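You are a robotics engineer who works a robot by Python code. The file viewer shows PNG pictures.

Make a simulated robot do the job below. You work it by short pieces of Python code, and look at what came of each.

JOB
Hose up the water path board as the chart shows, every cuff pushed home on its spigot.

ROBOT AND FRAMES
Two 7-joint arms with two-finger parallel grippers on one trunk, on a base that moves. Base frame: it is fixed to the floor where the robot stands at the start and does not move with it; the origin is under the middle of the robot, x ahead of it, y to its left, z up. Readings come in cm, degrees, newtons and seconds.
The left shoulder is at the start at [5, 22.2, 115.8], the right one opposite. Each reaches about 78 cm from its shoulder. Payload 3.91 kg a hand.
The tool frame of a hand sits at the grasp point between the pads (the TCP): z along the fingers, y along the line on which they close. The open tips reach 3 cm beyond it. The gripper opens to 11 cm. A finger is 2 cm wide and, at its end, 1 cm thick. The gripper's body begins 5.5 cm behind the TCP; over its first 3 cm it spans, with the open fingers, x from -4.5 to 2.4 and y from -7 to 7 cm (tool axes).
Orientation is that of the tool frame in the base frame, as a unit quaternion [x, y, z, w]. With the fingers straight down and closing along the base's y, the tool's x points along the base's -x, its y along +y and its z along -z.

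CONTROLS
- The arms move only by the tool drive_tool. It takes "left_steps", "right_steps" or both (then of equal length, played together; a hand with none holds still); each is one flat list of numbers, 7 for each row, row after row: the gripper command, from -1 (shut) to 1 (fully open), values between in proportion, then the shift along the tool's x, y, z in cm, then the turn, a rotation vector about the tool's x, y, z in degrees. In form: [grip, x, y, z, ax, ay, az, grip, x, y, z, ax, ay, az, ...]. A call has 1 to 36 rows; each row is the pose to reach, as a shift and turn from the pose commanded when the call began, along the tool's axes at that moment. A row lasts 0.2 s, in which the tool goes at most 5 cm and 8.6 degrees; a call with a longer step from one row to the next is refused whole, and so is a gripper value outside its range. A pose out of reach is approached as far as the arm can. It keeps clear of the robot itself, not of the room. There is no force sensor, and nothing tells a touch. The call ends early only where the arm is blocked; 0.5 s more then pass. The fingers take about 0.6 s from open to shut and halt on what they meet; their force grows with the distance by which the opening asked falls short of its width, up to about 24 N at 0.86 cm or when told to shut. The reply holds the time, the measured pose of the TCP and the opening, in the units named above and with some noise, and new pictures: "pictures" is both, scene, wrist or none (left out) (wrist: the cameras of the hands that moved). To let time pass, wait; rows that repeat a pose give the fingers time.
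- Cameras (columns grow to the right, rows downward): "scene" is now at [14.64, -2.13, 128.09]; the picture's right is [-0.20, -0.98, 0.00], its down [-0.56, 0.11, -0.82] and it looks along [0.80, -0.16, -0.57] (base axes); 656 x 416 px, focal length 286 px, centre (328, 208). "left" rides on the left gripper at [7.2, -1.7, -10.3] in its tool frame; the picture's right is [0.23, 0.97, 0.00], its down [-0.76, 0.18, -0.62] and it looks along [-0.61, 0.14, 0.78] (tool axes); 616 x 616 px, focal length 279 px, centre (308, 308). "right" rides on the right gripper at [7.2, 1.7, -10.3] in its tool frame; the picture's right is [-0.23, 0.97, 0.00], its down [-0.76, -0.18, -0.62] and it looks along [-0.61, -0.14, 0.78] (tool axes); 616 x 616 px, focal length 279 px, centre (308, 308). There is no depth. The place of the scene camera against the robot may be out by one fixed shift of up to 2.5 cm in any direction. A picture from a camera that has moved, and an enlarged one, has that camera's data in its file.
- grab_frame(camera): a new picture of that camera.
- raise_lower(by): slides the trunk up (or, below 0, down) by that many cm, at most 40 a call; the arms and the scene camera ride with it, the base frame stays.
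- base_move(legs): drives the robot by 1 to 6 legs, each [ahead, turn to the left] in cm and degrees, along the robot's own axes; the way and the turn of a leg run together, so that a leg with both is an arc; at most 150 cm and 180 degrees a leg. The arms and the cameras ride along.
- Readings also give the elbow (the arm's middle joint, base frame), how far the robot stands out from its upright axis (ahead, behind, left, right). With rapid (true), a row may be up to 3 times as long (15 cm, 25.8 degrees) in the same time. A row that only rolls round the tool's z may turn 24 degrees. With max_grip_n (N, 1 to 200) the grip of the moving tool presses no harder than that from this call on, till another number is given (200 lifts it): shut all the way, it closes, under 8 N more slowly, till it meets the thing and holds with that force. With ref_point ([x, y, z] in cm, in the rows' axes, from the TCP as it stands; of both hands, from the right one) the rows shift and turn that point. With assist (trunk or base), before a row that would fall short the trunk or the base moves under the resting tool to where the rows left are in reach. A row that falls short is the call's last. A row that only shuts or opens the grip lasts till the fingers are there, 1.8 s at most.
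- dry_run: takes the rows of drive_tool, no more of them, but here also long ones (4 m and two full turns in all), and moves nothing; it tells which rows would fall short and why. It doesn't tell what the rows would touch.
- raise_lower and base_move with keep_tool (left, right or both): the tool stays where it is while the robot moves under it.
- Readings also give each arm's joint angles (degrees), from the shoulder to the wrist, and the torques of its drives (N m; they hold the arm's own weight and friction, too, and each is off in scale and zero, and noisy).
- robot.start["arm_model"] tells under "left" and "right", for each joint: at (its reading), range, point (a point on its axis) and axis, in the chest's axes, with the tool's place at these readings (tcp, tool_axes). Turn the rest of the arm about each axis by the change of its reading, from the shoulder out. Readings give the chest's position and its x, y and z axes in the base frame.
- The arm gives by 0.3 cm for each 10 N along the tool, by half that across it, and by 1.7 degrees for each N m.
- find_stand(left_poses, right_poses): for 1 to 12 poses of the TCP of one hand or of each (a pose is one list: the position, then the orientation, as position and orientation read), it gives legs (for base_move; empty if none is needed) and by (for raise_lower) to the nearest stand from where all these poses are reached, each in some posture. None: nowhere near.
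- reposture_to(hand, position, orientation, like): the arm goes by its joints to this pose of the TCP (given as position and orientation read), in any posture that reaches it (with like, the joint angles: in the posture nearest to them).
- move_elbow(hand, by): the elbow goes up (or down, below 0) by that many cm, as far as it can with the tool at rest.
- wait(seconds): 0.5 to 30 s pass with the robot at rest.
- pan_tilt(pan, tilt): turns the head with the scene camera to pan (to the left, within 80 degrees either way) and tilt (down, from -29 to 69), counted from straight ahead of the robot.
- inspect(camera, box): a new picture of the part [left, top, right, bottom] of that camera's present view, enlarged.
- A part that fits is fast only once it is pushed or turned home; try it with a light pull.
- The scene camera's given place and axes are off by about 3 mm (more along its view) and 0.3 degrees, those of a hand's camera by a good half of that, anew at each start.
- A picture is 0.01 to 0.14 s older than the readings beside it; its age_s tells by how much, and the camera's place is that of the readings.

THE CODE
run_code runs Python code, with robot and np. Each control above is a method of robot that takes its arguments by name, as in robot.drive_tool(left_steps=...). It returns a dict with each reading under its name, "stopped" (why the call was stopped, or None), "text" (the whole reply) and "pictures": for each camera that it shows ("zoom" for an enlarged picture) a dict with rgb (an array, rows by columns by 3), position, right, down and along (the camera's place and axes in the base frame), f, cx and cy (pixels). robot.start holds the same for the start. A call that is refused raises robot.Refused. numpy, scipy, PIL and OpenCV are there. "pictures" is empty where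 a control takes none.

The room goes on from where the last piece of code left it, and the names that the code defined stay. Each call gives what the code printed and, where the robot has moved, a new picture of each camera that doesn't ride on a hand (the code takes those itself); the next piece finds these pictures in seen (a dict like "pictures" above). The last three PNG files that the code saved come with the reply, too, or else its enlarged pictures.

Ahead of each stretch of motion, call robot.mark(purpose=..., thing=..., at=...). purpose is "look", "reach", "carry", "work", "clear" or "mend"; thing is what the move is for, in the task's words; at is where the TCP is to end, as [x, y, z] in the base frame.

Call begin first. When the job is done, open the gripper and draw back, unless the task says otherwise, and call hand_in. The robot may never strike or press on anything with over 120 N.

Request:
begin()

```text
The code runs in /workdir/runs/start0.
time: 0.0
left_position: [33.83, 4.64, 115.7]
left_orientation: [0.0, 1.0, 0.0, -0.001]
left_width: 11.0
left_joint angles: [107.8, 22.1, -72.4, 105.2, -66.6, 108.0, -90.5]
left_joint torques: [10.44, 0.57, 4.53, -1.62, 0.04, 0.04, -0.04]
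left_elbow: [31.68, 31.68, 125.22]
right_position: [38.19, -27.05, 119.61]
right_orientation: [0.001, 1.0, 0.0, 0.0]
right_width: 10.99
right_joint angles: [-18.1, 136.6, 37.2, 100.3, -45.1, 91.3, -146.3]
right_joint torques: [5.35, 3.26, 3.9, -2.4, 0.01, 0.0, -0.01]
right_elbow: [13.19, -41.86, 136.73]
trunk travel left (down, up): [-40.0, 8.2]
robot x, y, heading: [0.07, -0.35, -0.1]
stands out: [42.9, 29.3, 37.8, 49.3]
chest position: [-0.05, -0.09, 115.79]
chest axes: [[1.0, 0.0, 0.0], [0.0, 1.0, 0.0], [0.0, 0.0, 1.0]]
head pan, tilt: [-11.4, 35.1]
at 0 s; pictures: scene
```

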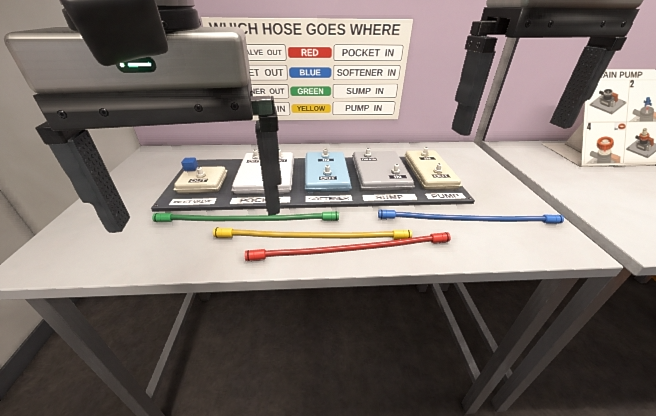

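```python
from PIL import Image
import json
print(robot.start.keys())
print(robot.start['arm_model'])
def sv(p,name):
    Image.fromarray(p['rgb']).save(name)
r=robot.inspect(camera='scene',box=[160,130,490,230]); print(r['text']); sv(r['pictures']['zoom'],'a.png')
for c in ['left','right']:
    r=robot.grab_frame(camera=c); print(r['text']); sv(r['pictures'][c],c+'.png')
    print({k:v for k,v in r['pictures'][c].items() if k!='rgb'})
```

```text
dict_keys(['stopped', 'text', 'time', 'left_position', 'left_orientation', 'left_width', 'left_joint angles', 'left_joint torques', 'left_elbow', 'right_position', 'right_orientation', 'right_width', 'right_joint angles', 'right_joint torques', 'right_elbow', 'trunk travel left (down, up)', 'robot x, y, heading', 'stands out', 'chest position', 'chest axes', 'head pan, tilt', 'pictures', 'arm_model'])
{'left': {'at': [107.83, 22.1, -72.43, 105.17, -66.6, 107.98, -90.53], 'range': [[-66.0, 170.0], [-23.0, 147.0], [-147.0, 147.0], [2.0, 144.0], [-164.0, 164.0], [-115.0, 115.0], [-172.0, 172.0]], 'point': [[5.0, 15.78, 0.0], [5.0, 22.22, 0.0], [12.87, 25.58, 2.53], [31.75, 31.65, 9.24], [33.67, 23.15, 12.84], [33.85, 4.53, 18.89], [33.85, 4.53, 13.39]], 'axis': [[0.0, -1.0, 0.0], [-0.3061, 0.0, 0.952], [-0.8821, -0.3762, -0.2836], [0.4, -0.2797, -0.8728], [-0.0095, 0.951, -0.3091], [1.0, 0.0099, 0.0], [0.0, 0.0004, 1.0]], 'slides': [False, False, False, False, False, False, False], 'tcp': [33.85, 4.52, -0.11], 'tool_axes': [[-1.0, -0.0007, 0.0], [-0.0007, 1.0, -0.0004], [0.0, -0.0004, -1.0]]}, 'right': {'at': [-18.06, 136.57, 37.17, 100.27, -45.11, 91.27, -146.33], 'range': [[-66.0, 170.0], [-23.0, 147.0], [-147.0, 147.0], [2.0, 144.0], [-164.0, 164.0], [-115.0, 115.0], [-172.0, 172.0]], 'point': [[5.0, -15.78, 0.0], [5.0, -22.22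, 0.0], [7.01, -28.36, 6.16], [13.47, -41.8, 20.84], [21.9, -37.89, 22.46], [38.2, -27.04, 22.9], [38.2, -27.04, 17.4]], 'axis': [[0.0, -1.0, 0.0], [-0.9507, 0.0, 0.3101], [0.2252, -0.6874, 0.6904], [-0.4045, 0.5787, 0.7081], [0.832, 0.5543, 0.0223], [-0.5544, 0.8322, -0.0002], [0.0002, -0.0002, -1.0]], 'slides': [False, False, False, False, False, False, False], 'tcp': [38.2, -27.04, 3.9], 'tool_axes': [[-1.0, -0.0001, -0.0002], [-0.0001, 1.0, -0.0002], [0.0002, -0.0002, -1.0]]}}
1.99 times; it has an f, cx and cy of its own
taken
{'position': array([ 26.56,   2.85, 125.99]), 'right': array([-0.2288,  0.9735, -0.0025]), 'down': array([0.7607, 0.1804, 0.6235]), 'along': array([ 0.6074,  0.1408, -0.7818]), 'f': 278.7, 'cx': 308.0, 'cy': 308.0, 'age_s': 0.018}
taken
{'position': array([ 31.01, -25.47, 130.11]), 'right': array([2.270e-01, 9.739e-01, 9.000e-04]), 'down': array([ 0.7622, -0.1783,  0.6223]), 'along': array([ 0.6062, -0.1406, -0.7827]), 'f': 278.7, 'cx': 308.0, 'cy': 308.0, 'age_s': 0.045}
at 0 s; pictures: a.png, left.png, right.png
```

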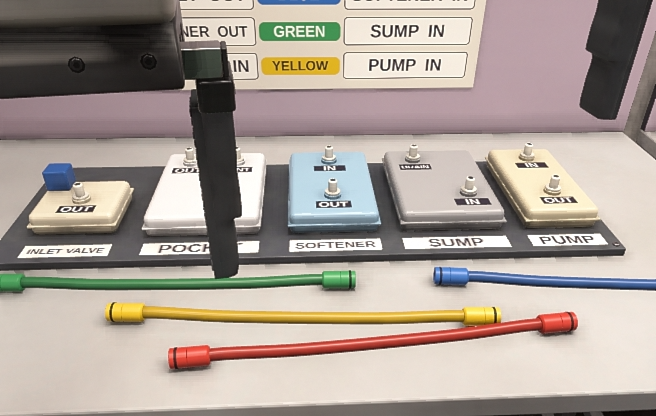

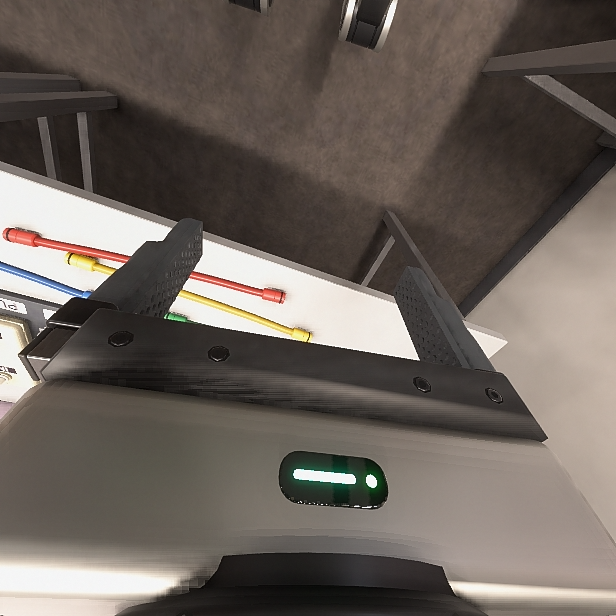

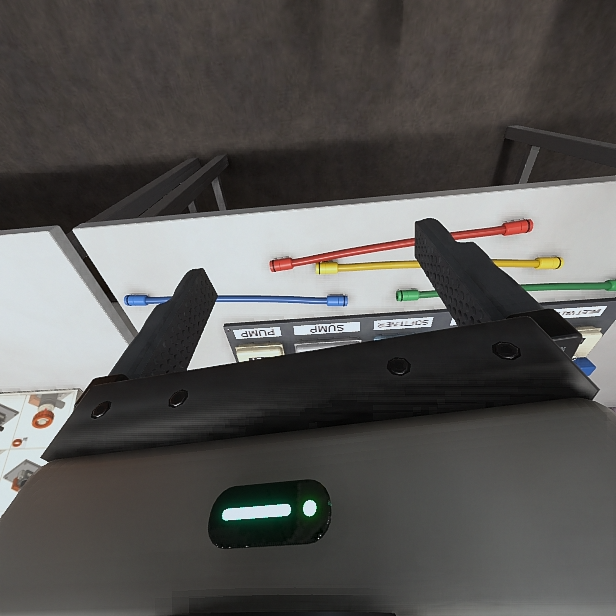

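```python
def zoom(cam,box,name):
    r=robot.inspect(camera=cam,box=box); p=r['pictures']['zoom']; sv(p,name); return p
Z={}
Z['a']=zoom('scene',[220,10,420,130],'a.png')
Z['b']=zoom('scene',[290,135,400,205],'b.png')
Z['c']=zoom('scene',[205,205,315,275],'c.png')
print({k:v for k,v in Z['b'].items() if k!='rgb'})
```

```text
{'position': array([ 14.64,  -2.13, 128.09]), 'right': array([-0.1968, -0.9804,  0.    ]), 'down': array([-0.5631,  0.1131, -0.8186]), 'along': array([ 0.8026, -0.1611, -0.5744]), 'f': 1696.7, 'cx': 227.0, 'cy': 433.8, 'age_s': 0.015}
at 0 s; pictures: a.png, b.png, c.png
```

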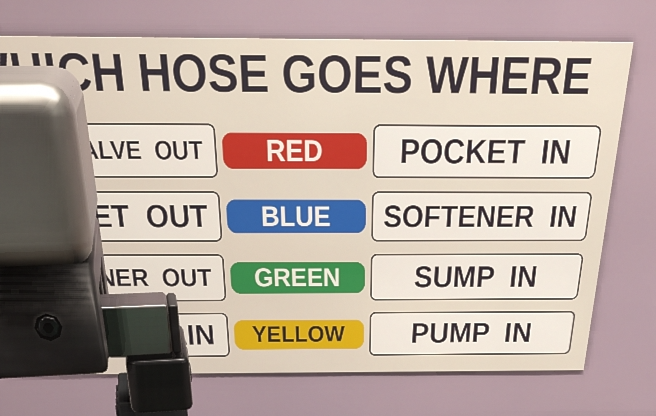

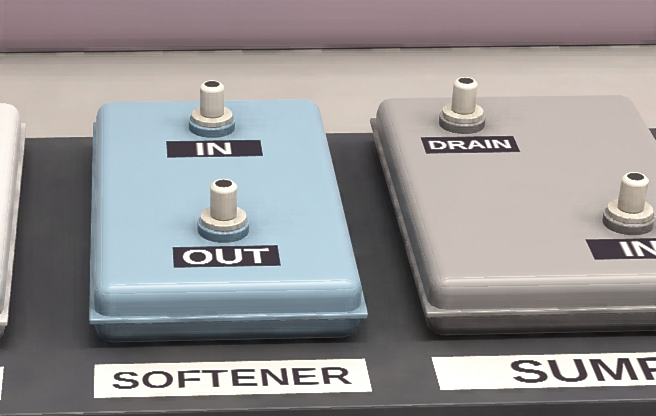

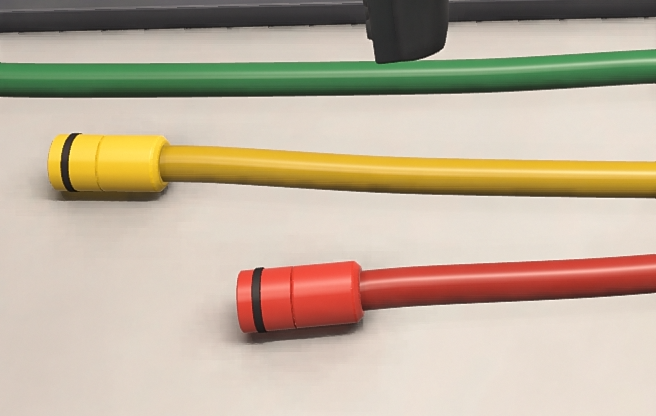

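```python
def ray(p,u,v):
    d=np.array(p['along'])+(u-p['cx'])/p['f']*np.array(p['right'])+(v-p['cy'])/p['f']*np.array(p['down'])
    return np.array(p['position'],float), d/np.linalg.norm(d)
def tri(obs):
    A=np.zeros((3,3));b=np.zeros(3);rs=[]
    for p,u,v in obs:
        o,d=ray(p,u,v);M=np.eye(3)-np.outer(d,d);A+=M;b+=M@o;rs.append((o,d))
    x=np.linalg.solve(A,b)
    return x,[np.linalg.norm(np.cross(x-o,d)) for o,d in rs]
def onz(p,u,v,z):
    o,d=ray(p,u,v);return o+d*(z-o[2])/d[2]
def proj(p,x):
    d=np.array(x,float)-p['position'];a=d@p['along']
    return np.array([p['cx']+p['f']*(d@p['right'])/a,p['cy']+p['f']*(d@p['down'])/a])
np.set_printoptions(precision=2,suppress=True)
S0=robot.grab_frame(camera='scene')['pictures']['scene']
R0=robot.grab_frame(camera='right')['pictures']['right']
L0=robot.grab_frame(camera='left')['pictures']['left']
def blobs(p):
    import cv2
    hsv=cv2.cvtColor(p['rgb'],cv2.COLOR_RGB2HSV)
    return hsv
pts={'redL':((256,254),(516,227),(273,296)),'redR':((439,237),(281,265),(22,237)),'yelL':((224,232),(549,263),(300,334)),'yelR':((402,234),(326,268),(81,262)),'grnR':((330,215),(407,295),None),'bluL':((387,214),(337,300),None),'bluR':((553,218),(135,300),None)}
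for k,(s,r,l) in pts.items():
    o=[(S0,*s),(R0,*r)]
    print(k,tri(o), tri(o+[(L0,*l)]) if l else '')
Z['a']=zoom('scene',[160,135,300,215],'a.png')
Z['b']=zoom('scene',[370,135,480,205],'b.png')
Z['c']=zoom('right',[240,200,440,400],'c.png')
```

```text
redL (array([55.85,  3.04, 88.63]), [np.float64(1.0634719099827552), np.float64(1.0634719099827614)]) (array([55.64,  3.19, 88.29]), [np.float64(1.3682473661851977), np.float64(0.8362556765547806), np.float64(0.7688857704811071)])
redR (array([ 54.16, -34.76,  88.23]), [np.float64(1.0466750058236292), np.float64(1.0466750058236198)]) (array([ 54.07, -34.82,  87.63]), [np.float64(1.3643858579959547), np.float64(0.8425370366479644), np.float64(0.8421680222672889)])
yelL (array([63.8 ,  9.75, 88.8 ]), [np.float64(0.9453643620428548), np.float64(0.945364362042863)]) (array([63.25,  9.66, 88.65]), [np.float64(1.374015042061148), np.float64(0.6255812337935571), np.float64(0.975932251810329)])
yelR (array([ 56.5 , -27.37,  88.26]), [np.float64(1.0229194617766144), np.float64(1.0229194617766162)]) (array([ 56.52, -27.38,  87.62]), [np.float64(1.318269097869522), np.float64(0.8229489049959787), np.float64(0.7600335712799786)])
grnR (array([ 65.81, -13.64,  88.27]), [np.float64(1.1467794652619858), np.float64(1.1467794652619694)]) 
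bluL (array([ 63.72, -26.68,  88.38]), [np.float64(1.0045351665549995), np.float64(1.0045351665550146)]) 
bluR (array([ 54.05, -62.15,  89.66]), [np.float64(0.9310514183284704), np.float64(0.931051418328474)])
at 0 s; pictures: a.png, b.png, c.png
```

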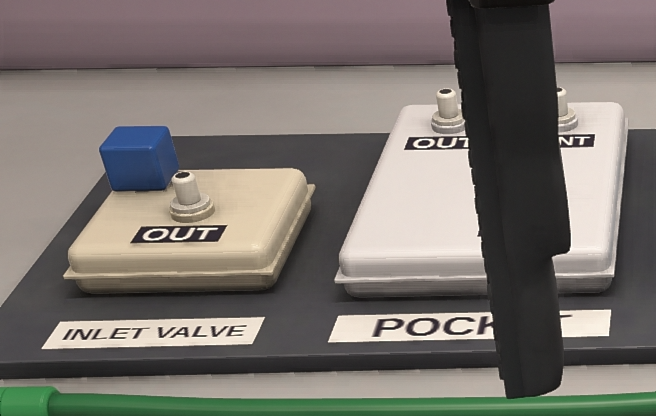

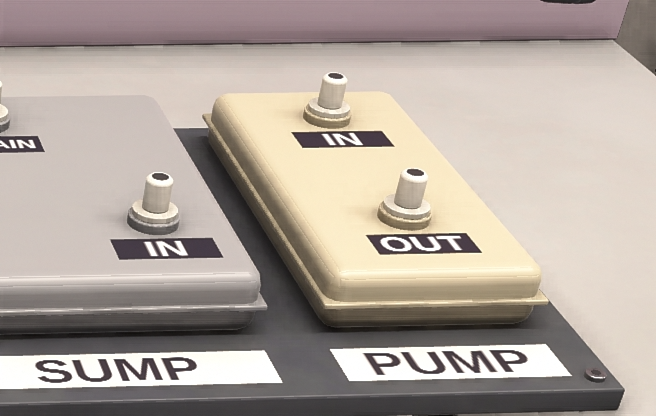

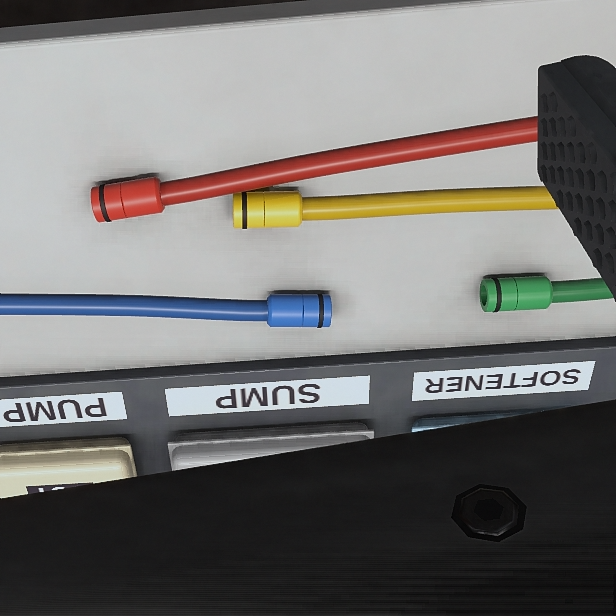

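```python
import cv2
def zc(cam,c,half):
    W,H=(656,416) if cam=='scene' else (616,616)
    hx,hy=(half*656/416,half) if cam=='scene' else (half,half)
    l=min(max(0,c[0]-hx),W-2*hx);t=min(max(0,c[1]-hy),H-2*hy)
    return robot.inspect(camera=cam,box=[int(l),int(t),int(l+2*hx),int(t+2*hy)])['pictures']['zoom']
pts['grnL']=((161,216),None,None)
ZZ={}
tiles=[]
for k,v in pts.items():
    row=[]
    for cam,c,full in zip(['scene','right','left'],v,[S0,R0,L0]):
        if c is None: row.append(np.zeros((160,240,3),np.uint8));continue
        p=zc(cam,c,35 if cam=='scene' else 51)
        o,d=ray(full,*c);uv=proj(p,o+50*d)
        ZZ[k,cam]=(p,uv)
        im=cv2.getRectSubPix(p['rgb'],(240,160),(float(uv[0]),float(uv[1])))
        row.append(im)
    tiles.append(np.vstack(row))
Image.fromarray(np.vstack([np.hstack(tiles[:4]),np.hstack(tiles[4:])])).save('a.png')
```

```text
at 0 s; pictures: a.png
```

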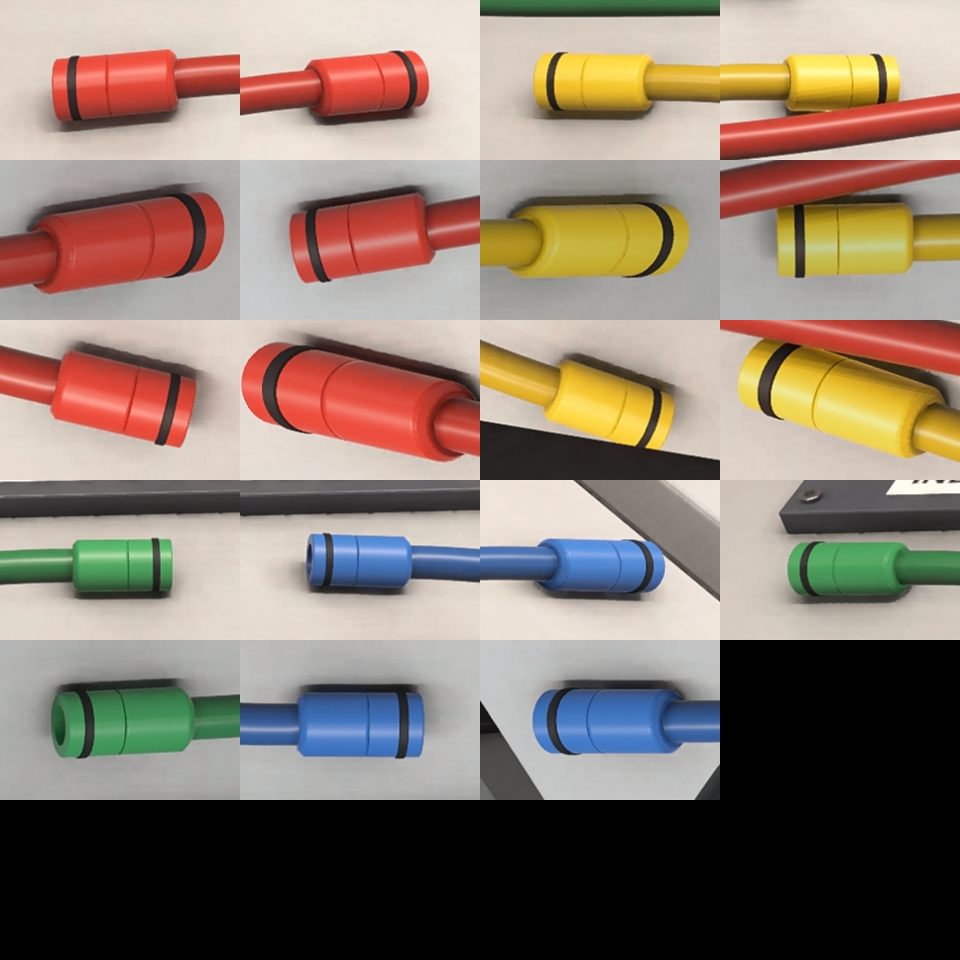

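```python
from scipy.optimize import least_squares
from scipy.spatial import ConvexHull
from scipy.ndimage import map_coordinates, gaussian_filter
from scipy.spatial.transform import Rotation as Rot
def projN(p,X):
    d=np.asarray(X,float)-p['position'];a=d@p['along']
    return np.stack([p['cx']+p['f']*(d@p['right'])/a,p['cy']+p['f']*(d@p['down'])/a],-1)
def unit(v): v=np.array(v,float);return v/np.linalg.norm(v)
def cuffpts(m,a,R,L,n=48):
    # m mouth centre, a unit axis from mouth to hose
    e1=unit(np.cross(a,[0.31,0.17,0.93] if abs(a[2])<0.7 else [1,0,0]));e2=np.cross(a,e1)
    t=np.linspace(0,2*np.pi,n,endpoint=False);c=np.outer(np.cos(t),e1)+np.outer(np.sin(t),e2)
    prof=[(0,R-0.06),(0.06,R),(L-0.22,R),(L-0.07,R-0.07),(L,R-0.22)]
    return np.vstack([m+a*s+c*r for s,r in prof])
def hull2(p,X):
    q=projN(p,X);return q[ConvexHull(q).vertices]
def sdist(H,q):
    e=np.roll(H,-1,0)-H;n=np.stack([e[:,1],-e[:,0]],1);n/=np.linalg.norm(n,axis=1)[:,None]+1e-9
    return ((q[:,None,:]-H[None])*n[None]).sum(2).max(1)
def colness(rgb,col):
    f=rgb.astype(float);r,g,b=f[...,0],f[...,1],f[...,2];s=f.sum(2)+60
    v={'red':r-(g+b)/2-abs(g-b)/2,'yel':np.minimum(r,g)-b,'grn':g-np.maximum(r,b),'blu':b-r}[col]
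    return gaussian_filter(v/s*3,0.8)
def edges(p,C,H,rng,thr=0.15):
    e=np.roll(H,-1,0)-H;l=np.linalg.norm(e,axis=1);cum=np.r_[0,np.cumsum(l)];out=[]
    for s in np.linspace(0,cum[-1],120,endpoint=False):
        i=np.searchsorted(cum,s,'right')-1;q=H[i]+e[i]*(s-cum[i])/l[i];n=np.array([e[i,1],-e[i,0]])/l[i]
        ts=np.arange(-rng,rng+.1,0.5);P=q+np.outer(ts,n)
        if P.min()<1 or P[:,0].max()>C.shape[1]-2 or P[:,1].max()>C.shape[0]-2: continue
        v=map_coordinates(C,[P[:,1]-.5,P[:,0]-.5],order=1)
        g=-np.gradient(gaussian_filter(v,1.0));j=g.argmax()
        if j<3 or j>len(ts)-4: continue
        vi=v[max(0,j-7)];vo=v[min(len(v)-1,j+7)]
        if vi-vo<thr or vo>0.55*vi: continue
        out.append(P[j])
    return np.array(out)
def shifted(p,dx):
    q=dict(p);q['position']=np.array(p['position'])+dx;return q
# first: coarse shift
def res(dx):
    r=[]
    for k,(s,rr,l) in pts.items():
        if rr is None: continue
        o=[(shifted(S0,dx),*s),(R0,*rr)]+([(L0,*l)] if l else [])
        x,_=tri(o)
        for p,u,v in o: r+=list(proj(p,x)-[u,v])
    return r
s=least_squares(res,[0,0,0]);print(s.x,np.abs(s.fun).max());DX=s.x
C0={}
for k,(sc,rr,l) in pts.items():
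    if rr is None: continue
    C0[k]=tri([(shifted(S0,DX),*sc),(R0,*rr)]+([(L0,*l)] if l else []))[0];print(k,C0[k])
C0['grnL']=onz(shifted(S0,DX),161,216,C0['redL'][2]);print(C0['grnL'])
```

```text
[-2.06 -0.52 -1.16] 1.5892903627195665
redL [56.01  3.34 86.61]
redR [ 54.48 -35.94  85.74]
yelL [63.83  9.99 87.04]
yelR [ 56.89 -28.16  85.91]
grnR [ 66.13 -13.93  86.44]
bluL [ 64.13 -27.39  86.37]
bluR [ 55.81 -66.76  85.38]
[73.45 25.39 86.61]
at 0 s; pictures: none, as the robot has not moved
```

```python
axes0={'redL':'redR','redR':'redL','yelL':'yelR','yelR':'yelL','grnL':'grnR','grnR':'grnL','bluL':'bluR','bluR':'bluL'}
# per-view free fit to get the edge points
ED={}
def fit1(p,col,c,a,R=1.15,L=4.2,z=None,rngs=(16,10,7,5)):
    C=colness(p['rgb'],col)
    x=np.array([c[0],c[1],np.arctan2(a[1],a[0]),R,L])
    def mdl(x):
        a=np.array([np.cos(x[2]),np.sin(x[2]),0]);return cuffpts(np.array([x[0],x[1],c[2]])-a*x[4]/2,a,x[3],x[4])
    for rng in rngs:
        E=edges(p,C,hull2(p,mdl(x)),rng)
        s=least_squares(lambda x:sdist(hull2(p,mdl(x)),E),x,loss='cauchy',f_scale=1.0);x=s.x
    return x,E[np.abs(s.fun)<2],s.fun
for (k,cam),(p,uv) in ZZ.items():
    q=shifted(p,DX) if cam=='scene' else p
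    c=onz(q,*uv,86.4);a=unit((C0[axes0[k]]-C0[k])*[1,1,0])
    x,E,f=fit1(q,k[:3],c,a);ED[k,cam]=E
    print(k,cam,x[:2],np.degrees(x[2]).round(1),x[3:],len(E),np.median(abs(f)).round(2))
```

```text
redL scene [56.06  3.43] -93.8 [1.01 3.92] 102 0.02
redL right [56.32  3.54] -93.3 [1.01 3.99] 100 0.08
redL left [56.08  3.48] -93.4 [1.  3.9] 105 0.01
redR scene [ 53.58 -35.43] 86.6 [1.   3.91] 80 0.02
redR right [ 54.23 -35.67] 87.1 [1.   3.95] 100 0.01
redR left [ 53.82 -35.07] 87.4 [1.17 3.77] 78 0.37
yelL scene [64.58 10.38] -102.6 [1.02 3.97] 77 0.02
yelL right [64.69 10.49] -102.0 [1.01 4.02] 94 0.37
yelL left [64.31 10.29] -101.9 [0.99 3.92] 95 0.02
yelR scene [ 56.19 -27.86] 78.2 [0.99 3.96] 80 0.35
yelR right [ 56.72 -27.96] 78.3 [1.01 3.96] 98 0.11
yelR left [ 56.43 -27.55] 78.9 [1.05 3.87] 72 0.46
grnR scene [ 65.89 -13.95] 79.5 [1.01 3.95] 107 0.03
grnR right [ 66.24 -13.89] 80.7 [1.01 3.95] 99 0.05
bluL scene [ 63.91 -27.36] -103.8 [1.01 3.89] 102 0.1
bluL right [ 64.44 -27.38] -103.3 [1.01 3.94] 103 0.04
bluR scene [ 54.48 -64.69] 76.7 [1.   3.91] 105 0.05
bluR right [ 55.39 -65.49] 76.6 [1.01 3.94] 102 0.03
grnL scene [73.03 24.86] -100.7 [1.04 3.99] 104 0.01
at 0 s; pictures: none, as the robot has not moved
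```

```python
keys=list(axes0)
def adj(p,dp,dr):
    q=dict(p);Rm=Rot.from_rotvec(np.radians(dr)).as_matrix()
    q['position']=np.array(p['position'])+dp
    for k in ['right','down','along']: q[k]=Rm@np.array(p[k])
    return q
x0=[86.4,1.0,3.92]+list(DX)+[0]*3+[0]*12
for k in keys:
    a=unit((C0[axes0[k]]-C0[k])*[1,1,0]);x0+=[C0[k][0],C0[k][1],np.arctan2(a[1],a[0])]
def res(x):
    r=[];cam={'scene':(x[3:6],x[6:9]),'right':(x[9:12],x[12:15]),'left':(x[15:18],x[18:21])}
    for (k,c),E in ED.items():
        if c=='left' and k[-1]=='R': continue
        i=21+3*keys.index(k);a=np.array([np.cos(x[i+2]),np.sin(x[i+2]),0])
        p=adj(ZZ[k,c][0],*cam[c])
        r+=list(sdist(hull2(p,cuffpts(np.array([x[i],x[i+1],x[0]])-a*x[2]/2,a,x[1],x[2])),E[::3])/2.0)
    r+=list(x[6:9]/0.3)+list(x[9:12]/0.15)+list(x[12:15]/0.2)+list(x[15:18]/0.15)+list(x[18:21]/0.2)
    return np.array(r)
s=least_squares(res,np.array(x0,float),loss='soft_l1');x=s.x
print(x[:21],np.abs(s.fun[:-15]).mean())
SDX,SDR=x[3:6].copy(),x[6:9].copy();ZC=x[0]
CU={k:(np.array([x[21+3*i],x[22+3*i],ZC]),np.degrees(x[23+3*i])) for i,k in enumerate(keys)}
for k in keys: print(k,CU[k])
Sa=adj(S0,SDX,SDR)
ZT=ZC-1.0
for n,uv in dict(tfl=(0,290),tfr=(620,267),tbr=(478,143),tbl=(138,145),bfl=(151,210),bfr=(474,204)).items(): print(n,onz(Sa,*uv,ZT))
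for n,uv in dict(valve=(200,172),pockout=(255,154),vent=(279,154),sin=(325.5,149),sout=(327.5,166),drain=(368,149),sumpin=(396.5,165),pin=(426,148)).items(): print(n,onz(Sa,*uv,ZT+6.5))
```

```text
[85.82  1.02  3.99 -1.55 -0.03 -0.99 -0.55  0.43 -0.02  0.09 -0.01 -0.15
 -0.2  -0.   -0.1  -0.09  0.01  0.15  0.08 -0.11  0.03] 0.1638591041821525
redL (array([56.65,  3.57, 85.82]), np.float64(-93.22611890603508))
redR (array([ 54.55, -35.97,  85.82]), np.float64(86.90749135416641))
yelL (array([65.08, 10.53, 85.82]), np.float64(-102.00733694828885))
yelR (array([ 57.07, -28.2 ,  85.82]), np.float64(78.5766586716081))
grnL (array([73.3 , 24.97, 85.82]), np.float64(-100.06648577651713))
grnR (array([ 66.68, -13.99,  85.82]), np.float64(80.37846534815651))
bluL (array([ 64.87, -27.63,  85.82]), np.float64(-103.45289615379386))
bluR (array([ 55.73, -66.21,  85.82]), np.float64(76.89826365286227))
tfl [57.19 48.52 84.82]
tfr [ 40.6  -68.07  84.82]
tbr [103.02 -79.19  84.82]
tbl [122.91  45.95  84.82]
bfl [78.61 29.41 84.82]
bfr [ 66.17 -52.55  84.82]
valve [84.39 17.13 91.32]
pockout [93.14  3.18 91.32]
vent [91.92 -3.72 91.32]
sin [ 93.08 -17.86  91.32]
sout [ 81.88 -16.25  91.32]
drain [ 90.83 -30.69  91.32]
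sumpin [ 79.11 -35.14  91.32]
pin [ 88.43 -48.73  91.32]
at 0 s; pictures: none, as the robot has not moved
```

```python
AM=robot.start['arm_model']
def rv(a,ang):
    a=np.asarray(a,float);K=np.array([[0,-a[2],a[1]],[a[2],0,-a[0]],[-a[1],a[0],0]]);return np.eye(3)+np.sin(ang)*K+(1-np.cos(ang))*K@K
_M={h:dict(at=np.array(AM[h]['at']),P=np.array(AM[h]['point']),A=np.array([unit(a) for a in AM[h]['axis']]),tcp=np.array(AM[h]['tcp']),R=np.array(AM[h]['tool_axes']).T,rng=np.array(AM[h]['range'])) for h in AM}
def fk(h,q,full=False):
    m=_M[h];R=np.eye(3);t=np.zeros(3);P=[];A=[]
    for i in range(7):
        P.append(R@m['P'][i]+t);A.append(R@m['A'][i])
        Ri=rv(m['A'][i],np.radians(q[i]-m['at'][i]));t=R@(m['P'][i]-Ri@m['P'][i])+t;R=R@Ri
    if full: return R@m['tcp']+t,R@m['R'],np.array(P),np.array(A)
    return R@m['tcp']+t,R@m['R']
for h in ['left','right']:
    p,R,P,A=fk(h,[0]*7,True);print(h,p,'\n',R,'\n',P,'\n',A)
def ik(h,p,R,q0,w=0.02):
    m=_M[h];mid=m['rng'].mean(1);hw=(m['rng'][:,1]-m['rng'][:,0])/2
    def f(q):
        a,B=fk(h,q);return np.r_[a-p,np.degrees(Rot.from_matrix(B@R.T).as_rotvec())*0.5,w*((q-mid)/hw)**3*10]
    s=least_squares(f,np.clip(q0,m['rng'][:,0]+.1,m['rng'][:,1]-.1),bounds=(m['rng'][:,0],m['rng'][:,1]),max_nfev=60)
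    return s.x,np.linalg.norm(s.fun[:6])
```

```text
left [  5.    22.23 -77.56] 
 [[-1. -0. -0.]
 [-0.  1.  0.]
 [ 0.  0. -1.]] 
 [[  5.    15.78   0.  ]
 [  5.    22.22   0.  ]
 [  5.    22.22  -8.92]
 [  7.    22.23 -29.76]
 [  5.    22.22 -38.98]
 [  5.    22.23 -58.56]
 [  5.    22.23 -64.06]] 
 [[ 0. -1.  0.]
 [ 1.  0. -0.]
 [ 0.  0.  1.]
 [ 0. -1. -0.]
 [ 0. -0.  1.]
 [ 0. -1. -0.]
 [ 0. -0.  1.]]
right [  4.98 -22.21 -77.56] 
 [[-1. -0. -0.]
 [-0.  1.  0.]
 [ 0.  0. -1.]] 
 [[  5.   -15.78   0.  ]
 [  5.   -22.22   0.  ]
 [  5.   -22.22  -8.93]
 [  7.   -22.22 -29.76]
 [  4.99 -22.22 -38.97]
 [  4.99 -22.22 -58.56]
 [  4.99 -22.22 -64.06]] 
 [[ 0. -1.  0.]
 [-1.  0.  0.]
 [-0. -0. -1.]
 [ 0. -1.  0.]
 [-0. -0. -1.]
 [-0. -1.  0.]
 [-0.  0. -1.]]
at 0 s; pictures: none, as the robot has not moved
```

```python
PSI=np.radians(-8.3)
V=np.array([np.cos(PSI),np.sin(PSI),0]);U=np.array([np.sin(PSI),-np.cos(PSI),0]);Zu=np.array([0,0,1.])
def T(v,u,z): return V*v+U*u+Zu*z
def vu(x): return np.array([x@V,x@U,x[2]])
LAST=robot.start
def meas(h,r=None):
    r=r or LAST;return np.array(r[h+'_position'],float),Rot.from_quat(r[h+'_orientation']).as_matrix()
CMD={h:meas(h) for h in ['left','right']}
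GZ=2.5
def toolpose(G,a,n,th,top=True):
    th=np.radians(th);z=-(n*np.cos(th)+a*np.sin(th));x=(a*np.cos(th)-n*np.sin(th))*(1 if top else -1)
    return G-z*GZ,np.stack([x,np.cross(z,x),z],1)
def rows(h,traj,base=None):
    p0,R0_=base or CMD[h];out=[]
    for g,p,R in traj:
        out+=[float(g)]+[float(v) for v in R0_.T@(p-p0)]+[float(v) for v in np.degrees(Rot.from_matrix(R0_.T@R).as_rotvec())]
    return out
def archpose(h,c,u,d,al,ph,th,top=True):
    s=1 if h=='left' else -1;v=np.cross(Zu,u);al=np.radians(al);ph=np.radians(ph)
    a=s*u*np.cos(al)+Zu*np.sin(al);n0=Zu*np.cos(al)-s*u*np.sin(al);n=n0*np.cos(ph)-v*np.sin(ph)
    return toolpose(c-s*u*d/2,a,n,th,top)
u0=np.array([0,-1.,0])
for top in [True,False]:
  for th in [30,35,40]:
    for fw in [36,44]:
        tr={}
        for h in ['left','right']:
            tr[h]=[(0,*archpose(h,np.array([fw,0,z]),u0,d,al,ph,th,top)) for z,d,al,ph in [(96,38.5,0,0),(85.8,38.5,0,0)]]
            tr[h]+=[(0,*archpose(h,np.array([fw+f,0,z]),u0,d,al,ph,th,top)) for f,z,d,al,ph in [(0,92,37,20,15),(8,98,33,45,37),(16,98,27,70,58),(24,97,19,90,75),(24,92,19,90,75)]]
        r=robot.dry_run(left_steps=rows('left',tr['left']),right_steps=rows('right',tr['right']))
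        print(top,th,fw,r['text'][:600])
```

```text
True 30 36 right hand would fall short: row 1, 2, 3, 6, 7 (row 1: joint 1, 2 at its end (1 is at the shoulder); short by 2.2 cm and 9.0 degrees; another posture of the arm reaches the last pose; with assist the robot looks for a place from which the rows are in reach)
True 30 44 right hand would fall short: row 1, 2, 3, 6, 7 (row 1: joint 1, 2 at its end (1 is at the shoulder); short by 4.5 cm and 18.0 degrees; another posture of the arm reaches the last pose; with assist the robot looks for a place from which the rows are in reach)
True 35 36 right hand would fall short: row 1, 2, 3, 6, 7 (row 1: joint 1, 2 at its end (1 is at the shoulder); short by 3.7 cm and 15.0 degrees; another posture of the arm reaches the last pose; with assist the robot looks for a place from which the rows are in reach)
True 35 44 right hand would fall short: row 1, 2, 3, 6, 7 (row 1: joint 1, 2 at its end (1 is at the shoulder); short by 5.7 cm and 22.0 degrees; another posture of the arm reaches the last pose; with assist the robot looks for a place from which the rows are in reach)
True 40 36 right hand would fall short: row 1, 2, 3, 6, 7 (row 1: joint 1, 2 at its end (1 is at the shoulder); short by 5.0 cm and 20.0 degrees; another posture of the arm reaches the last pose; with assist the robot looks for a place from which the rows are in reach)
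True 40 44 right hand would fall short: row 1, 2, 3, 4, 6, 7 (row 1: joint 1, 2 at its end (1 is at the shoulder); short by 6.7 cm and 26.0 degrees; another posture of the arm reaches the last pose; with assist the robot looks for a place from which the rows are in reach)
False 30 36 left hand would fall short: row 1, 2, 3, 4, 7 (row 1: joint 6, 7 at its end (1 is at the shoulder); short by 3.3 cm and 15.0 degrees; another posture of the arm reaches the last pose; with assist the robot looks for a place from which the rows are in reach)
right hand would fall short: row 1, 2, 3, 6, 7 (row 1: joint 1, 7 at its end (1 is at the shoulder); short by 6.3 cm and 26.0 degrees; another posture of the arm reaches the last pose; with assist the robot looks for a place from which the rows are in reach)
False 30 44 left hand would fall short: row 1, 2, 3, 4, 5 (row 1: joint 6, 7 at its end (1 is at the shoulder); short by 6.7 cm and 26.0 degrees; another posture of the arm reaches the last pose; with assist the robot looks for a place from which the rows are in reach)
right hand would fall short: row 1, 2, 3, 4, 6, 7 (row 1: joint 1, 7 at its end (1 is at the shoulder); short by 10.0 cm and 39.0 degrees; another posture of the arm reaches the last pose; with assist the robot looks for a place from which the rows are in reach)
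False 35 36 left hand would fall short: row 1, 2, 3 (row 1: joint 6, 7 at its end (1 is at the shoulder); short by 3.1 cm and 13.0 degrees; another posture of the arm reaches the last pose; with assist the robot looks for a place from which the rows are in reach)
right hand would fall short: row 1, 2, 3, 6, 7 (row 1: joint 1, 7 at its end (1 is at the shoulder); short by 5.8 cm and 24.0 degrees; another posture of the arm reaches the last pose; with assist the robot looks for a place from which the rows are in reach)
False 35 44 left hand would fall short: row 1, 2, 3, 4, 5 (row 1: joint 6, 7 at its end (1 is at the shoulder); short by 6.6 cm and 26.0 degrees; another posture of the arm reaches the last pose; with assist the robot looks for a place from which the rows are in reach)
right hand would fall short: row 1, 2, 3, 4, 6, 7 (row 1: joint 1, 7 at its end (1 is at the shoulder); short by 9.8 cm and 39.0 degrees; another posture of the arm reaches the last pose; with assist the robot looks for a place from which the rows are in reach)
False 40 36 left hand would fall short: row 1, 2, 3 (row 1: joint 6, 7 at its end (1 is at the shoulder); short by 2.8 cm and 12.0 degrees; another posture of the arm reaches the last pose; with assist the robot looks for a place from which the rows are in reach)
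right hand would fall short: row 1, 2, 3, 6, 7 (row 1: joint 1, 2, 7 at its end (1 is at the shoulder); short by 5.9 cm and 24.0 degrees; another posture of the arm reaches the last pose; with assist the robot looks for a place from which the rows are in reach)
False 40 44 left hand would fall short: row 1, 2, 3, 4 (row 1: joint 6, 7 at its end (1 is at the shoulder); short by 6.5 cm and 26.0 degrees; another posture of the arm reaches the last pose; with assist the robot looks for a place from which the rows are in reach)
right hand would fall short: row 1, 2, 3, 4, 6, 7 (row 1: joint 1, 2, 7 at its end (1 is at the shoulder); short by 9.6 cm and 38.0 degrees; another posture of the arm reaches the last pose; with assist the robot looks for a place from which the rows are in reach)
at 0 s; pictures: scene
```

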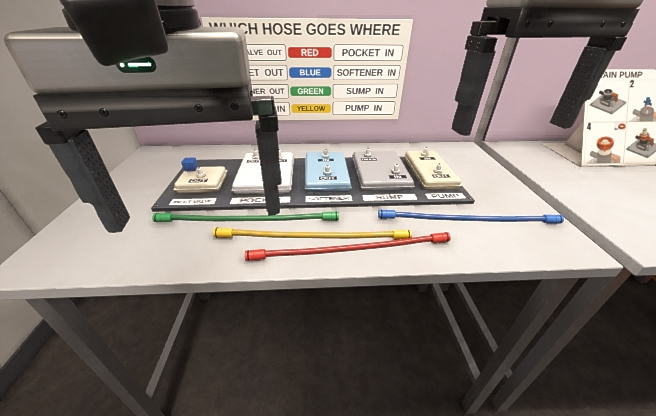

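```python
qL=np.array(robot.start['left_joint angles'])
def chain(h,traj,q,chest,yaw=0,show=True):
    Rc=rv(Zu,np.radians(yaw));worst=999;out=[]
    for g,p,R in traj:
        q,e=ik(h,Rc.T@(p-chest),Rc.T@R,q);m=np.minimum(q-_M[h]['rng'][:,0],_M[h]['rng'][:,1]-q)
        P=fk(h,q,True)[2];out.append((q,e,m.min()))
        if show: print(h,q.round(0),round(e,2),'elb',(Rc@P[3]+chest).round(0),'wr',(Rc@P[5]+chest).round(0))
    return out
th=35
for fw,cz in [(36,115.8),(36,123),(44,123)]:
    h='left';print(fw,cz)
    tr=[(0,*archpose(h,np.array([fw,0,z]),u0,d,al,ph,th)) for z,d,al,ph in [(96,38.5,0,0),(85.8,38.5,0,0)]]
    tr+=[(0,*archpose(h,np.array([fw+f,0,z]),u0,d,al,ph,th)) for f,z,d,al,ph in [(0,92,37,20,15),(8,98,33,45,37),(16,98,27,70,58),(24,97,19,90,75),(24,92,19,90,75)]]
    chain(h,tr,qL,np.array([0,0,cz]))
a=zoom('scene',[0,0,330,240],'a.png');b=zoom('scene',[430,0,656,150],'b.png')
```

```text
36 115.8
left [ 117.   21. -124.  115.  -79.   95.   -7.] 0.0 elb [ 31.  32. 128.] wr [ 36.   7. 114.]
left [  98.   21. -124.  110.  -94.   93.   -1.] 0.0 elb [ 33.  31. 119.] wr [ 36.   7. 103.]
left [ 104.   40. -113.  130. -103.   88.    7.] 0.0 elb [ 28.  40. 121.] wr [ 31.  13. 112.]
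left [  96.   54.  -95.  129. -115.   78.   13.] 0.0 elb [ 24.  45. 118.] wr [ 33.  18. 117.]
left [  80.   51.  -85.  121. -136.   64.   37.] 0.0 elb [ 25.  44. 112.] wr [ 37.  18. 113.]
left [  78.   39.  -87.  104. -149.   57.   66.] 0.0 elb [ 29.  39. 111.] wr [ 43.  14. 109.]
left [  69.   37.  -84.  101. -157.   54.   66.] 0.0 elb [ 28.  39. 107.] wr [ 43.  14. 104.]
36 123
left [ 104.   21. -124.  113.  -90.   93.   -2.] 0.0 elb [ 33.  31. 129.] wr [ 36.   7. 114.]
left [  85.   20. -123.  103. -105.   92.   -1.] 0.0 elb [ 33.  31. 119.] wr [ 36.   7. 103.]
left [  90.   40. -114.  126. -117.   87.    9.] 0.0 elb [ 29.  40. 122.] wr [ 31.  13. 112.]
left [  81.   53.  -94.  128. -130.   75.   15.] 0.0 elb [ 24.  45. 120.] wr [ 33.  18. 117.]
left [  64.   50.  -80.  117. -149.   61.   37.] 0.0 elb [ 24.  44. 114.] wr [ 37.  18. 113.]
left [  64.   37.  -82.   99. -160.   53.   66.] 0.0 elb [ 28.  38. 112.] wr [ 43.  14. 109.]
left [  66.   35.  -92.   93. -164.   46.   74.] 0.65 elb [ 28.  38. 113.] wr [ 43.  14. 105.]
44 123
left [ 101.   19. -122.   94.  -92.   94.  -17.] 0.0 elb [ 33.  30. 127.] wr [ 44.   7. 114.]
left [  83.   17. -119.   84. -106.   92.  -17.] 0.0 elb [ 34.  29. 119.] wr [ 44.   7. 103.]
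left [  89.   36. -110.  109. -114.   83.   -5.] 0.0 elb [ 30.  38. 122.] wr [ 39.  13. 112.]
left [  83.   46.  -93.  109. -124.   68.    4.] 0.0 elb [ 27.  42. 120.] wr [ 41.  18. 117.]
left [  72.   42.  -84.   98. -140.   51.   29.] 0.0 elb [ 27.  41. 116.] wr [ 45.  18. 113.]
left [  72.   28.  -87.   76. -150.   40.   59.] 0.0 elb [ 31.  34. 115.] wr [ 51.  14. 109.]
left [  64.   25.  -83.   70. -156.   36.   58.] 0.0 elb [ 30.  33. 111.] wr [ 51.  14. 104.]
at 0 s; pictures: a.png, b.png
```

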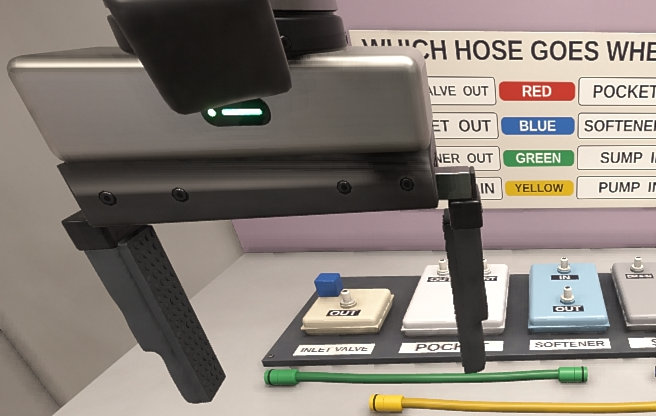

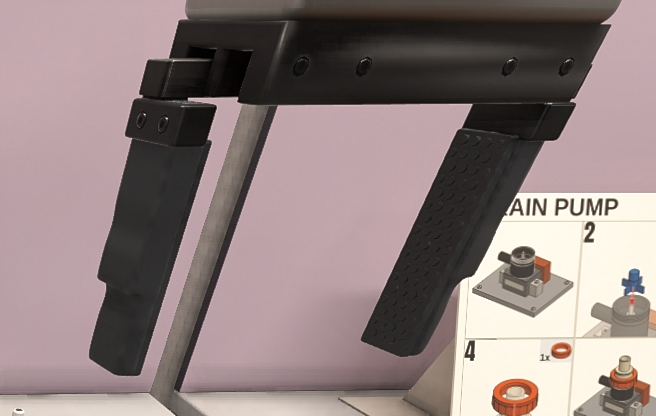

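```python
print('wheels',onz(L0,365,45,3),onz(L0,250,12,3))
print('legs', vu(onz(Sa,148,402,0)),vu(onz(Sa,460,412,0)), vu(onz(Sa,190,292,0)))
# finger model overlay in right cam
im=R0['rgb'].copy();p,R=meas('right')
for sy in [-1,1]:
    for X in [(1,5.5,3),(-1,5.5,3),(1,6.5,3),(-1,6.5,3),(1,5.5,0),(-1,5.5,0)]:
        q=proj(R0,p+R@np.array([X[0],X[1]*sy,X[2]]));cv2.circle(im,(int(q[0]),int(q[1])),2,(255,0,0),-1)
Image.fromarray(im[180:400,100:560]).resize((1380,660),Image.LANCZOS).save('a.png')
im=S0['rgb'].copy()
for h in ['left','right']:
  p,R=meas(h)
  for sy in [-1,1]:
    for X in [(1,5.5,3),(-1,5.5,3),(1,6.5,3),(-1,6.5,3),(2.4,7,-5.5),(2.4,7,-8.5),(-4.5,7,-5.5)]:
        q=proj(Sa,p+R@np.array([X[0],X[1]*sy,X[2]]));cv2.circle(im,(int(q[0]),int(q[1])),1,(255,0,0),-1)
Image.fromarray(im[:260]).resize((1312,520),Image.LANCZOS).save('b.png')
SP={'valve':T(81,-29.1,91.3),'pin_':T(83,-13,91.3),'pout':T(91.7,-16.6,91.3),'sin':T(94.7,4.2,91.3),'sout':T(83.4,4.3,91.3),'drain':T(94.3,17.3,91.3),'sumpin':T(83.4,23.3,91.3),'pumpin':T(94.5,35.4,91.3)}
JOB={'blu':('pout','sin'),'red':('valve','pin_'),'yel':('drain','pumpin'),'grn':('sout','sumpin')}
def keyposes(col,th=33):
    o={}
    for h,s,e in [('left','L',0),('right','R',1)]:
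        c,yaw=CU[col+s];a=np.array([np.cos(np.radians(yaw)),np.sin(np.radians(yaw)),0])
        pk=toolpose(c+a*.5,a,Zu,th)
        A,B=SP[JOB[col][0]],SP[JOB[col][1]];u=unit(B-A);u=unit(u+U)
        pl=archpose(h,SP[JOB[col][e]]+Zu*0.5,u,0,90,75,th)
        o[h]=(pk,pl)
    return o
qpk=np.array([98,21,-124,110,-94,93,-1.]);qpl=np.array([69,37,-84,101,-157,54,66.])
def score(col,ph,v,u,hd,cz=113):
    kp=keyposes(col);yaw=np.degrees(PSI)+hd;Rc=rv(Zu,np.radians(yaw));ch=T(v,u,cz);sc=[]
    for h in ['left','right']:
        p,R=kp[h][ph];q,e=ik(h,Rc.T@(p-ch),Rc.T@R,[qpk,qpl][ph])
        m=np.minimum(q-_M[h]['rng'][:,0],_M[h]['rng'][:,1]-q);m[3]-=20
        sc.append(m.min() if e<0.3 else -e)
    return min(sc)
for v,u in [(24,5),(24,15)]:
  print('stand',v,u)
  for col in JOB:
    for ph in [0,1]:
        print(col,ph,[int(score(col,ph,v,u,hd)) for hd in [40,30,20,10,0,-10,-20,-30,-40]])
```

```text
wheels [12.45 18.07  3.  ] [ 13.53 -18.74   3.  ]
legs [ 63.96 -66.06  -0.  ] [54.57 54.73  0.  ] [116.54 -67.5    0.  ]
stand 24 5
blu 0 [-23, -19, -15, -10, -6, -1, 10, 15, 16]
blu 1 [-3, 7, 11, 16, 21, 14, -2, -7, -12]
red 0 [-2, -19, -13, -5, 3, -1, -9, -17, -2]
red 1 [8, 11, 13, 16, 11, 0, -5, -10, -15]
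yel 0 [-15, -7, 0, 9, 10, 1, -6, -13, -19]
yel 1 [-18, -13, -8, -3, 7, 22, 1, -3, -6]
grn 0 [10, 19, 18, 15, 7, -1, -6, -11, -15]
grn 1 [-8, -4, 0, 8, 8, 5, 2, -1, 0]
stand 24 15
blu 0 [-16, -12, -7, -3, 3, 15, 18, 19, 18]
blu 1 [-4, 0, 15, 21, 13, -2, -7, -12, -17]
red 0 [-18, -10, -2, 6, -2, -10, -18, -1, -4]
red 1 [7, 19, 18, 3, -3, -8, -13, -18, -22]
yel 0 [-2, 6, 15, 17, 7, 0, -7, -13, -16]
yel 1 [-13, -7, -2, 10, 21, 15, 10, -1, -6]
grn 0 [-5, 15, 11, 0, -4, -9, -14, -18, -22]
grn 1 [-11, -5, 1, 4, 6, 4, 0, -6, -11]
at 0 s; pictures: a.png, b.png
```

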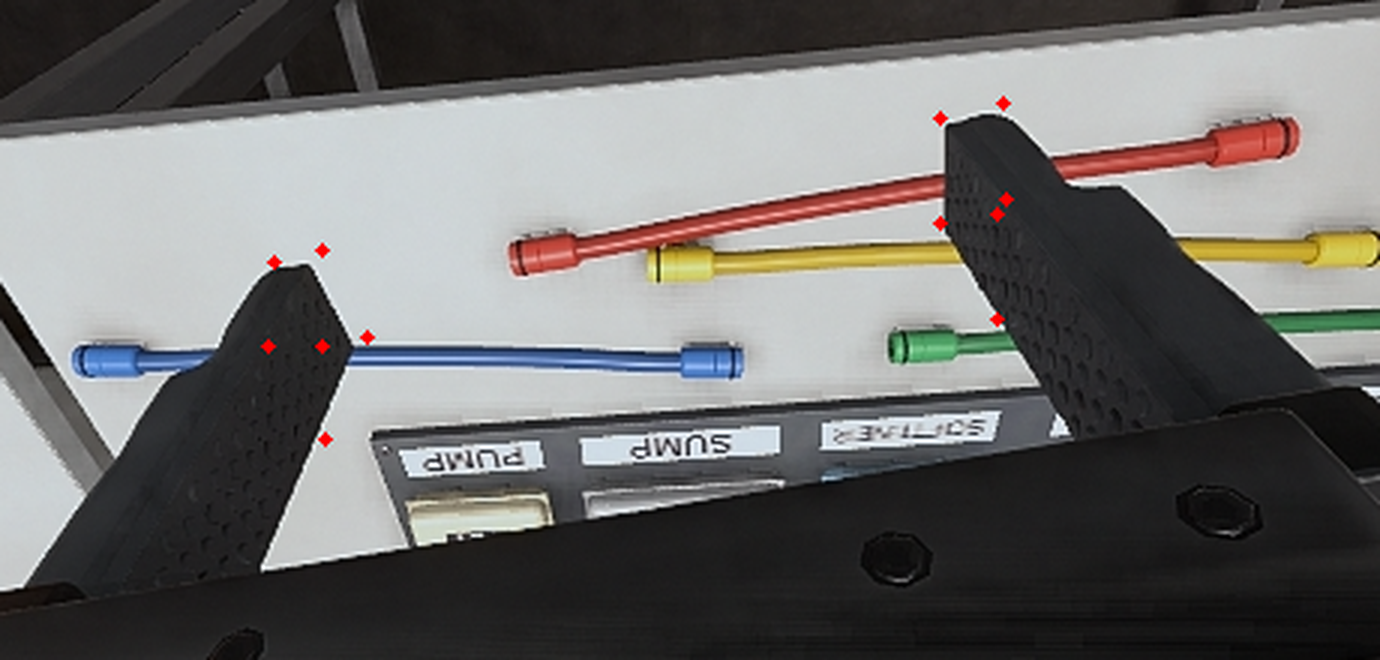

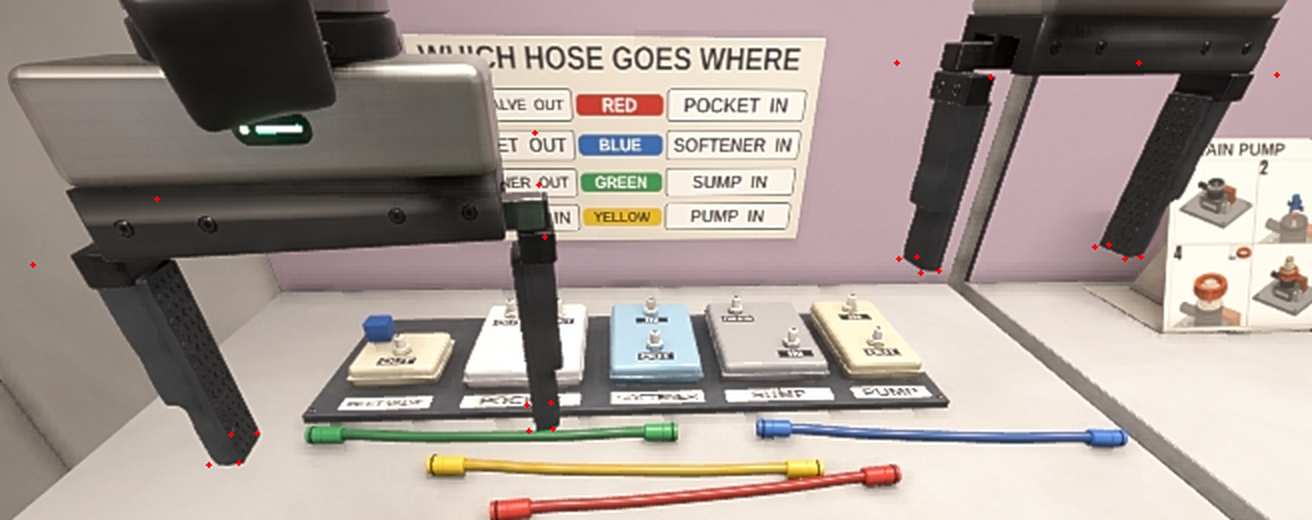

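```python
import time
t0=time.time()
hds=[25,20,15,10,5,0,-5,-10,-15,-20,-25,-30]
for v,u,cz in [(21,8,113),(24,10,118),(21,8,108)]:
  print('stand',v,u,cz,hds)
  for col in JOB:
    for ph in [0,1]:
        print(col,ph,[int(score(col,ph,v,u,hd,cz)) for hd in hds])
print(time.time()-t0)
```

```text
stand 21 8 113 [25, 20, 15, 10, 5, 0, -5, -10, -15, -20, -25, -30]
blu 0 [-16, -14, -11, -9, -7, -4, -2, 0, 8, 12, 14, 16]
blu 1 [-12, 13, 18, 22, 27, 19, 1, -1, -3, -5, -8, -10]
red 0 [-9, -5, 0, 3, 8, 9, 5, 0, -3, -7, -11, -15]
red 1 [16, 17, 18, 17, 10, 2, -1, -4, -6, -9, -11, -14]
yel 0 [5, 10, 14, 19, 21, 16, 11, 6, 2, -1, -5, -8]
yel 1 [-11, -8, -6, -3, -1, -1, 17, 16, -6, -1, -3, -5]
grn 0 [17, 16, 14, 12, 5, 0, -3, -5, -7, -10, -12, -14]
grn 1 [3, 7, 10, 10, 11, 9, 7, 6, 4, 3, 2, 1]
stand 24 10 118 [25, 20, 15, 10, 5, 0, -5, -10, -15, -20, -25, -30]
blu 0 [-13, -11, -9, -7, -5, -2, 0, 5, 13, 16, 18, 19]
blu 1 [3, 5, 8, 11, 15, 20, 11, 0, -2, -5, -7, -10]
red 0 [-7, -3, 0, 4, 8, 5, 1, -2, -6, -10, -13, -16]
red 1 [11, 12, 13, 13, 5, 0, -2, -4, -7, -9, -12, -14]
yel 0 [7, 11, 16, 20, 17, 12, 8, 3, 0, -3, -6, -9]
yel 1 [-8, -6, -3, -1, 5, 16, 15, 12, 9, -1, -1, -3]
grn 0 [18, 17, 15, 9, 1, -1, -3, -6, -8, -10, -12, -14]
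grn 1 [0, 0, 0, 0, 0, 0, 0, 0, -1, -1, -2, -2]
stand 21 8 108 [25, 20, 15, 10, 5, 0, -5, -10, -15, -20, -25, -30]
blu 0 [-16, -14, -11, -9, -6, -4, -2, 0, 8, 10, 12, 14]
blu 1 [0, 18, 25, 29, 33, 23, 8, 0, -3, -5, -7, -10]
red 0 [-11, -7, -3, 1, 5, 7, 2, -1, -6, -10, -14, -18]
red 1 [21, 23, 24, 18, 11, 3, -1, -3, -6, -9, -11, -14]
yel 0 [3, 7, 12, 17, 19, 14, 9, 4, 0, -3, -7, -11]
yel 1 [-10, -8, -5, -3, -1, 6, 20, 20, 3, -1, -3, -4]
grn 0 [15, 14, 12, 10, 6, 0, -2, -5, -7, -10, -12, -14]
grn 1 [0, 4, 8, 13, 17, 17, 15, 14, 13, 8, 4, 0]
102.42705750465393
at 0 s; pictures: none, as the robot has not moved
```

```python
def upd(r,sync=False):
    global LAST
    LAST=r
    if sync:
        for h in ['left','right']: CMD[h]=meas(h)
    if r['stopped']: print('STOPPED',r['stopped'])
    return r
def show(r=None):
    r=r or LAST
    for h in ['left','right']:
        p,R=meas(h,r);print(h,p,'err',p-CMD[h][0],np.degrees(Rot.from_matrix(R@CMD[h][1].T).as_rotvec()),'w',r[h+'_width'],r[h+'_joint angles'])
    print('t',r['time'],r['robot x, y, heading'],r['chest position'])
kp=keyposes('blu')
robot.mark(purpose='reach',thing='blue hose',at=[float(v) for v in kp['right'][0][0]])
r=upd(robot.base_move(legs=[[2,-29],[20.3,0]]),True);print(r['text'])
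r=upd(robot.pan_tilt(pan=8,tilt=36),True);show()
S1=r['pictures']['scene'];print({k:v for k,v in S1.items() if k!='rgb'})
```

```text
time: 3.3
left_position: [51.59, -22.15, 115.63]
left_orientation: [0.245, 0.97, 0.0, 0.0]
left_width: 11.0
left_joint angles: [107.8, 22.1, -72.4, 105.1, -66.6, 108.0, -90.6]
left_joint torques: [10.62, 0.72, 4.87, -1.82, 0.08, 0.04, -0.05]
left_elbow: [62.52, 2.56, 125.05]
right_position: [40.19, -51.9, 119.65]
right_orientation: [0.245, 0.97, -0.001, 0.0]
right_width: 10.99
right_joint angles: [-18.0, 136.6, 37.2, 100.4, -45.1, 91.3, -146.3]
right_joint torques: [5.22, 2.99, 3.74, -2.48, 0.0, 0.04, 0.0]
right_elbow: [11.54, -53.25, 136.5]
trunk travel left (down, up): [-40.0, 8.2]
robot x, y, heading: [19.67, -9.84, -28.5]
stands out: [42.9, 29.3, 37.8, 49.3]
chest position: [19.53, -9.88, 115.84]
chest axes: [[0.8795, -0.4759, -0.0003], [0.4759, 0.8795, 0.0], [0.0003, -0.0001, 1.0]]
head pan, tilt: [-11.4, 35.1]
left [ 51.62 -22.16 115.64] err [0. 0. 0.] [0. 0. 0.] w 11.0 [107.8, 22.1, -72.4, 105.1, -66.6, 108.0, -90.6]
right [ 40.21 -51.91 119.66] err [0. 0. 0.] [0. 0. 0.] w 10.99 [-18.0, 136.5, 37.2, 100.4, -45.1, 91.3, -146.3]
t 4.5 [19.72, -9.86, -28.5] [19.56, -9.89, 115.84]
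{'position': array([ 33.15, -15.69, 127.92]), 'right': array([-0.35, -0.94,  0.  ]), 'down': array([-0.55,  0.2 , -0.81]), 'along': array([ 0.76, -0.28, -0.59]), 'f': 285.5, 'cx': 328.0, 'cy': 208.0, 'age_s': 0.02}
at 5 s; pictures: scene
```

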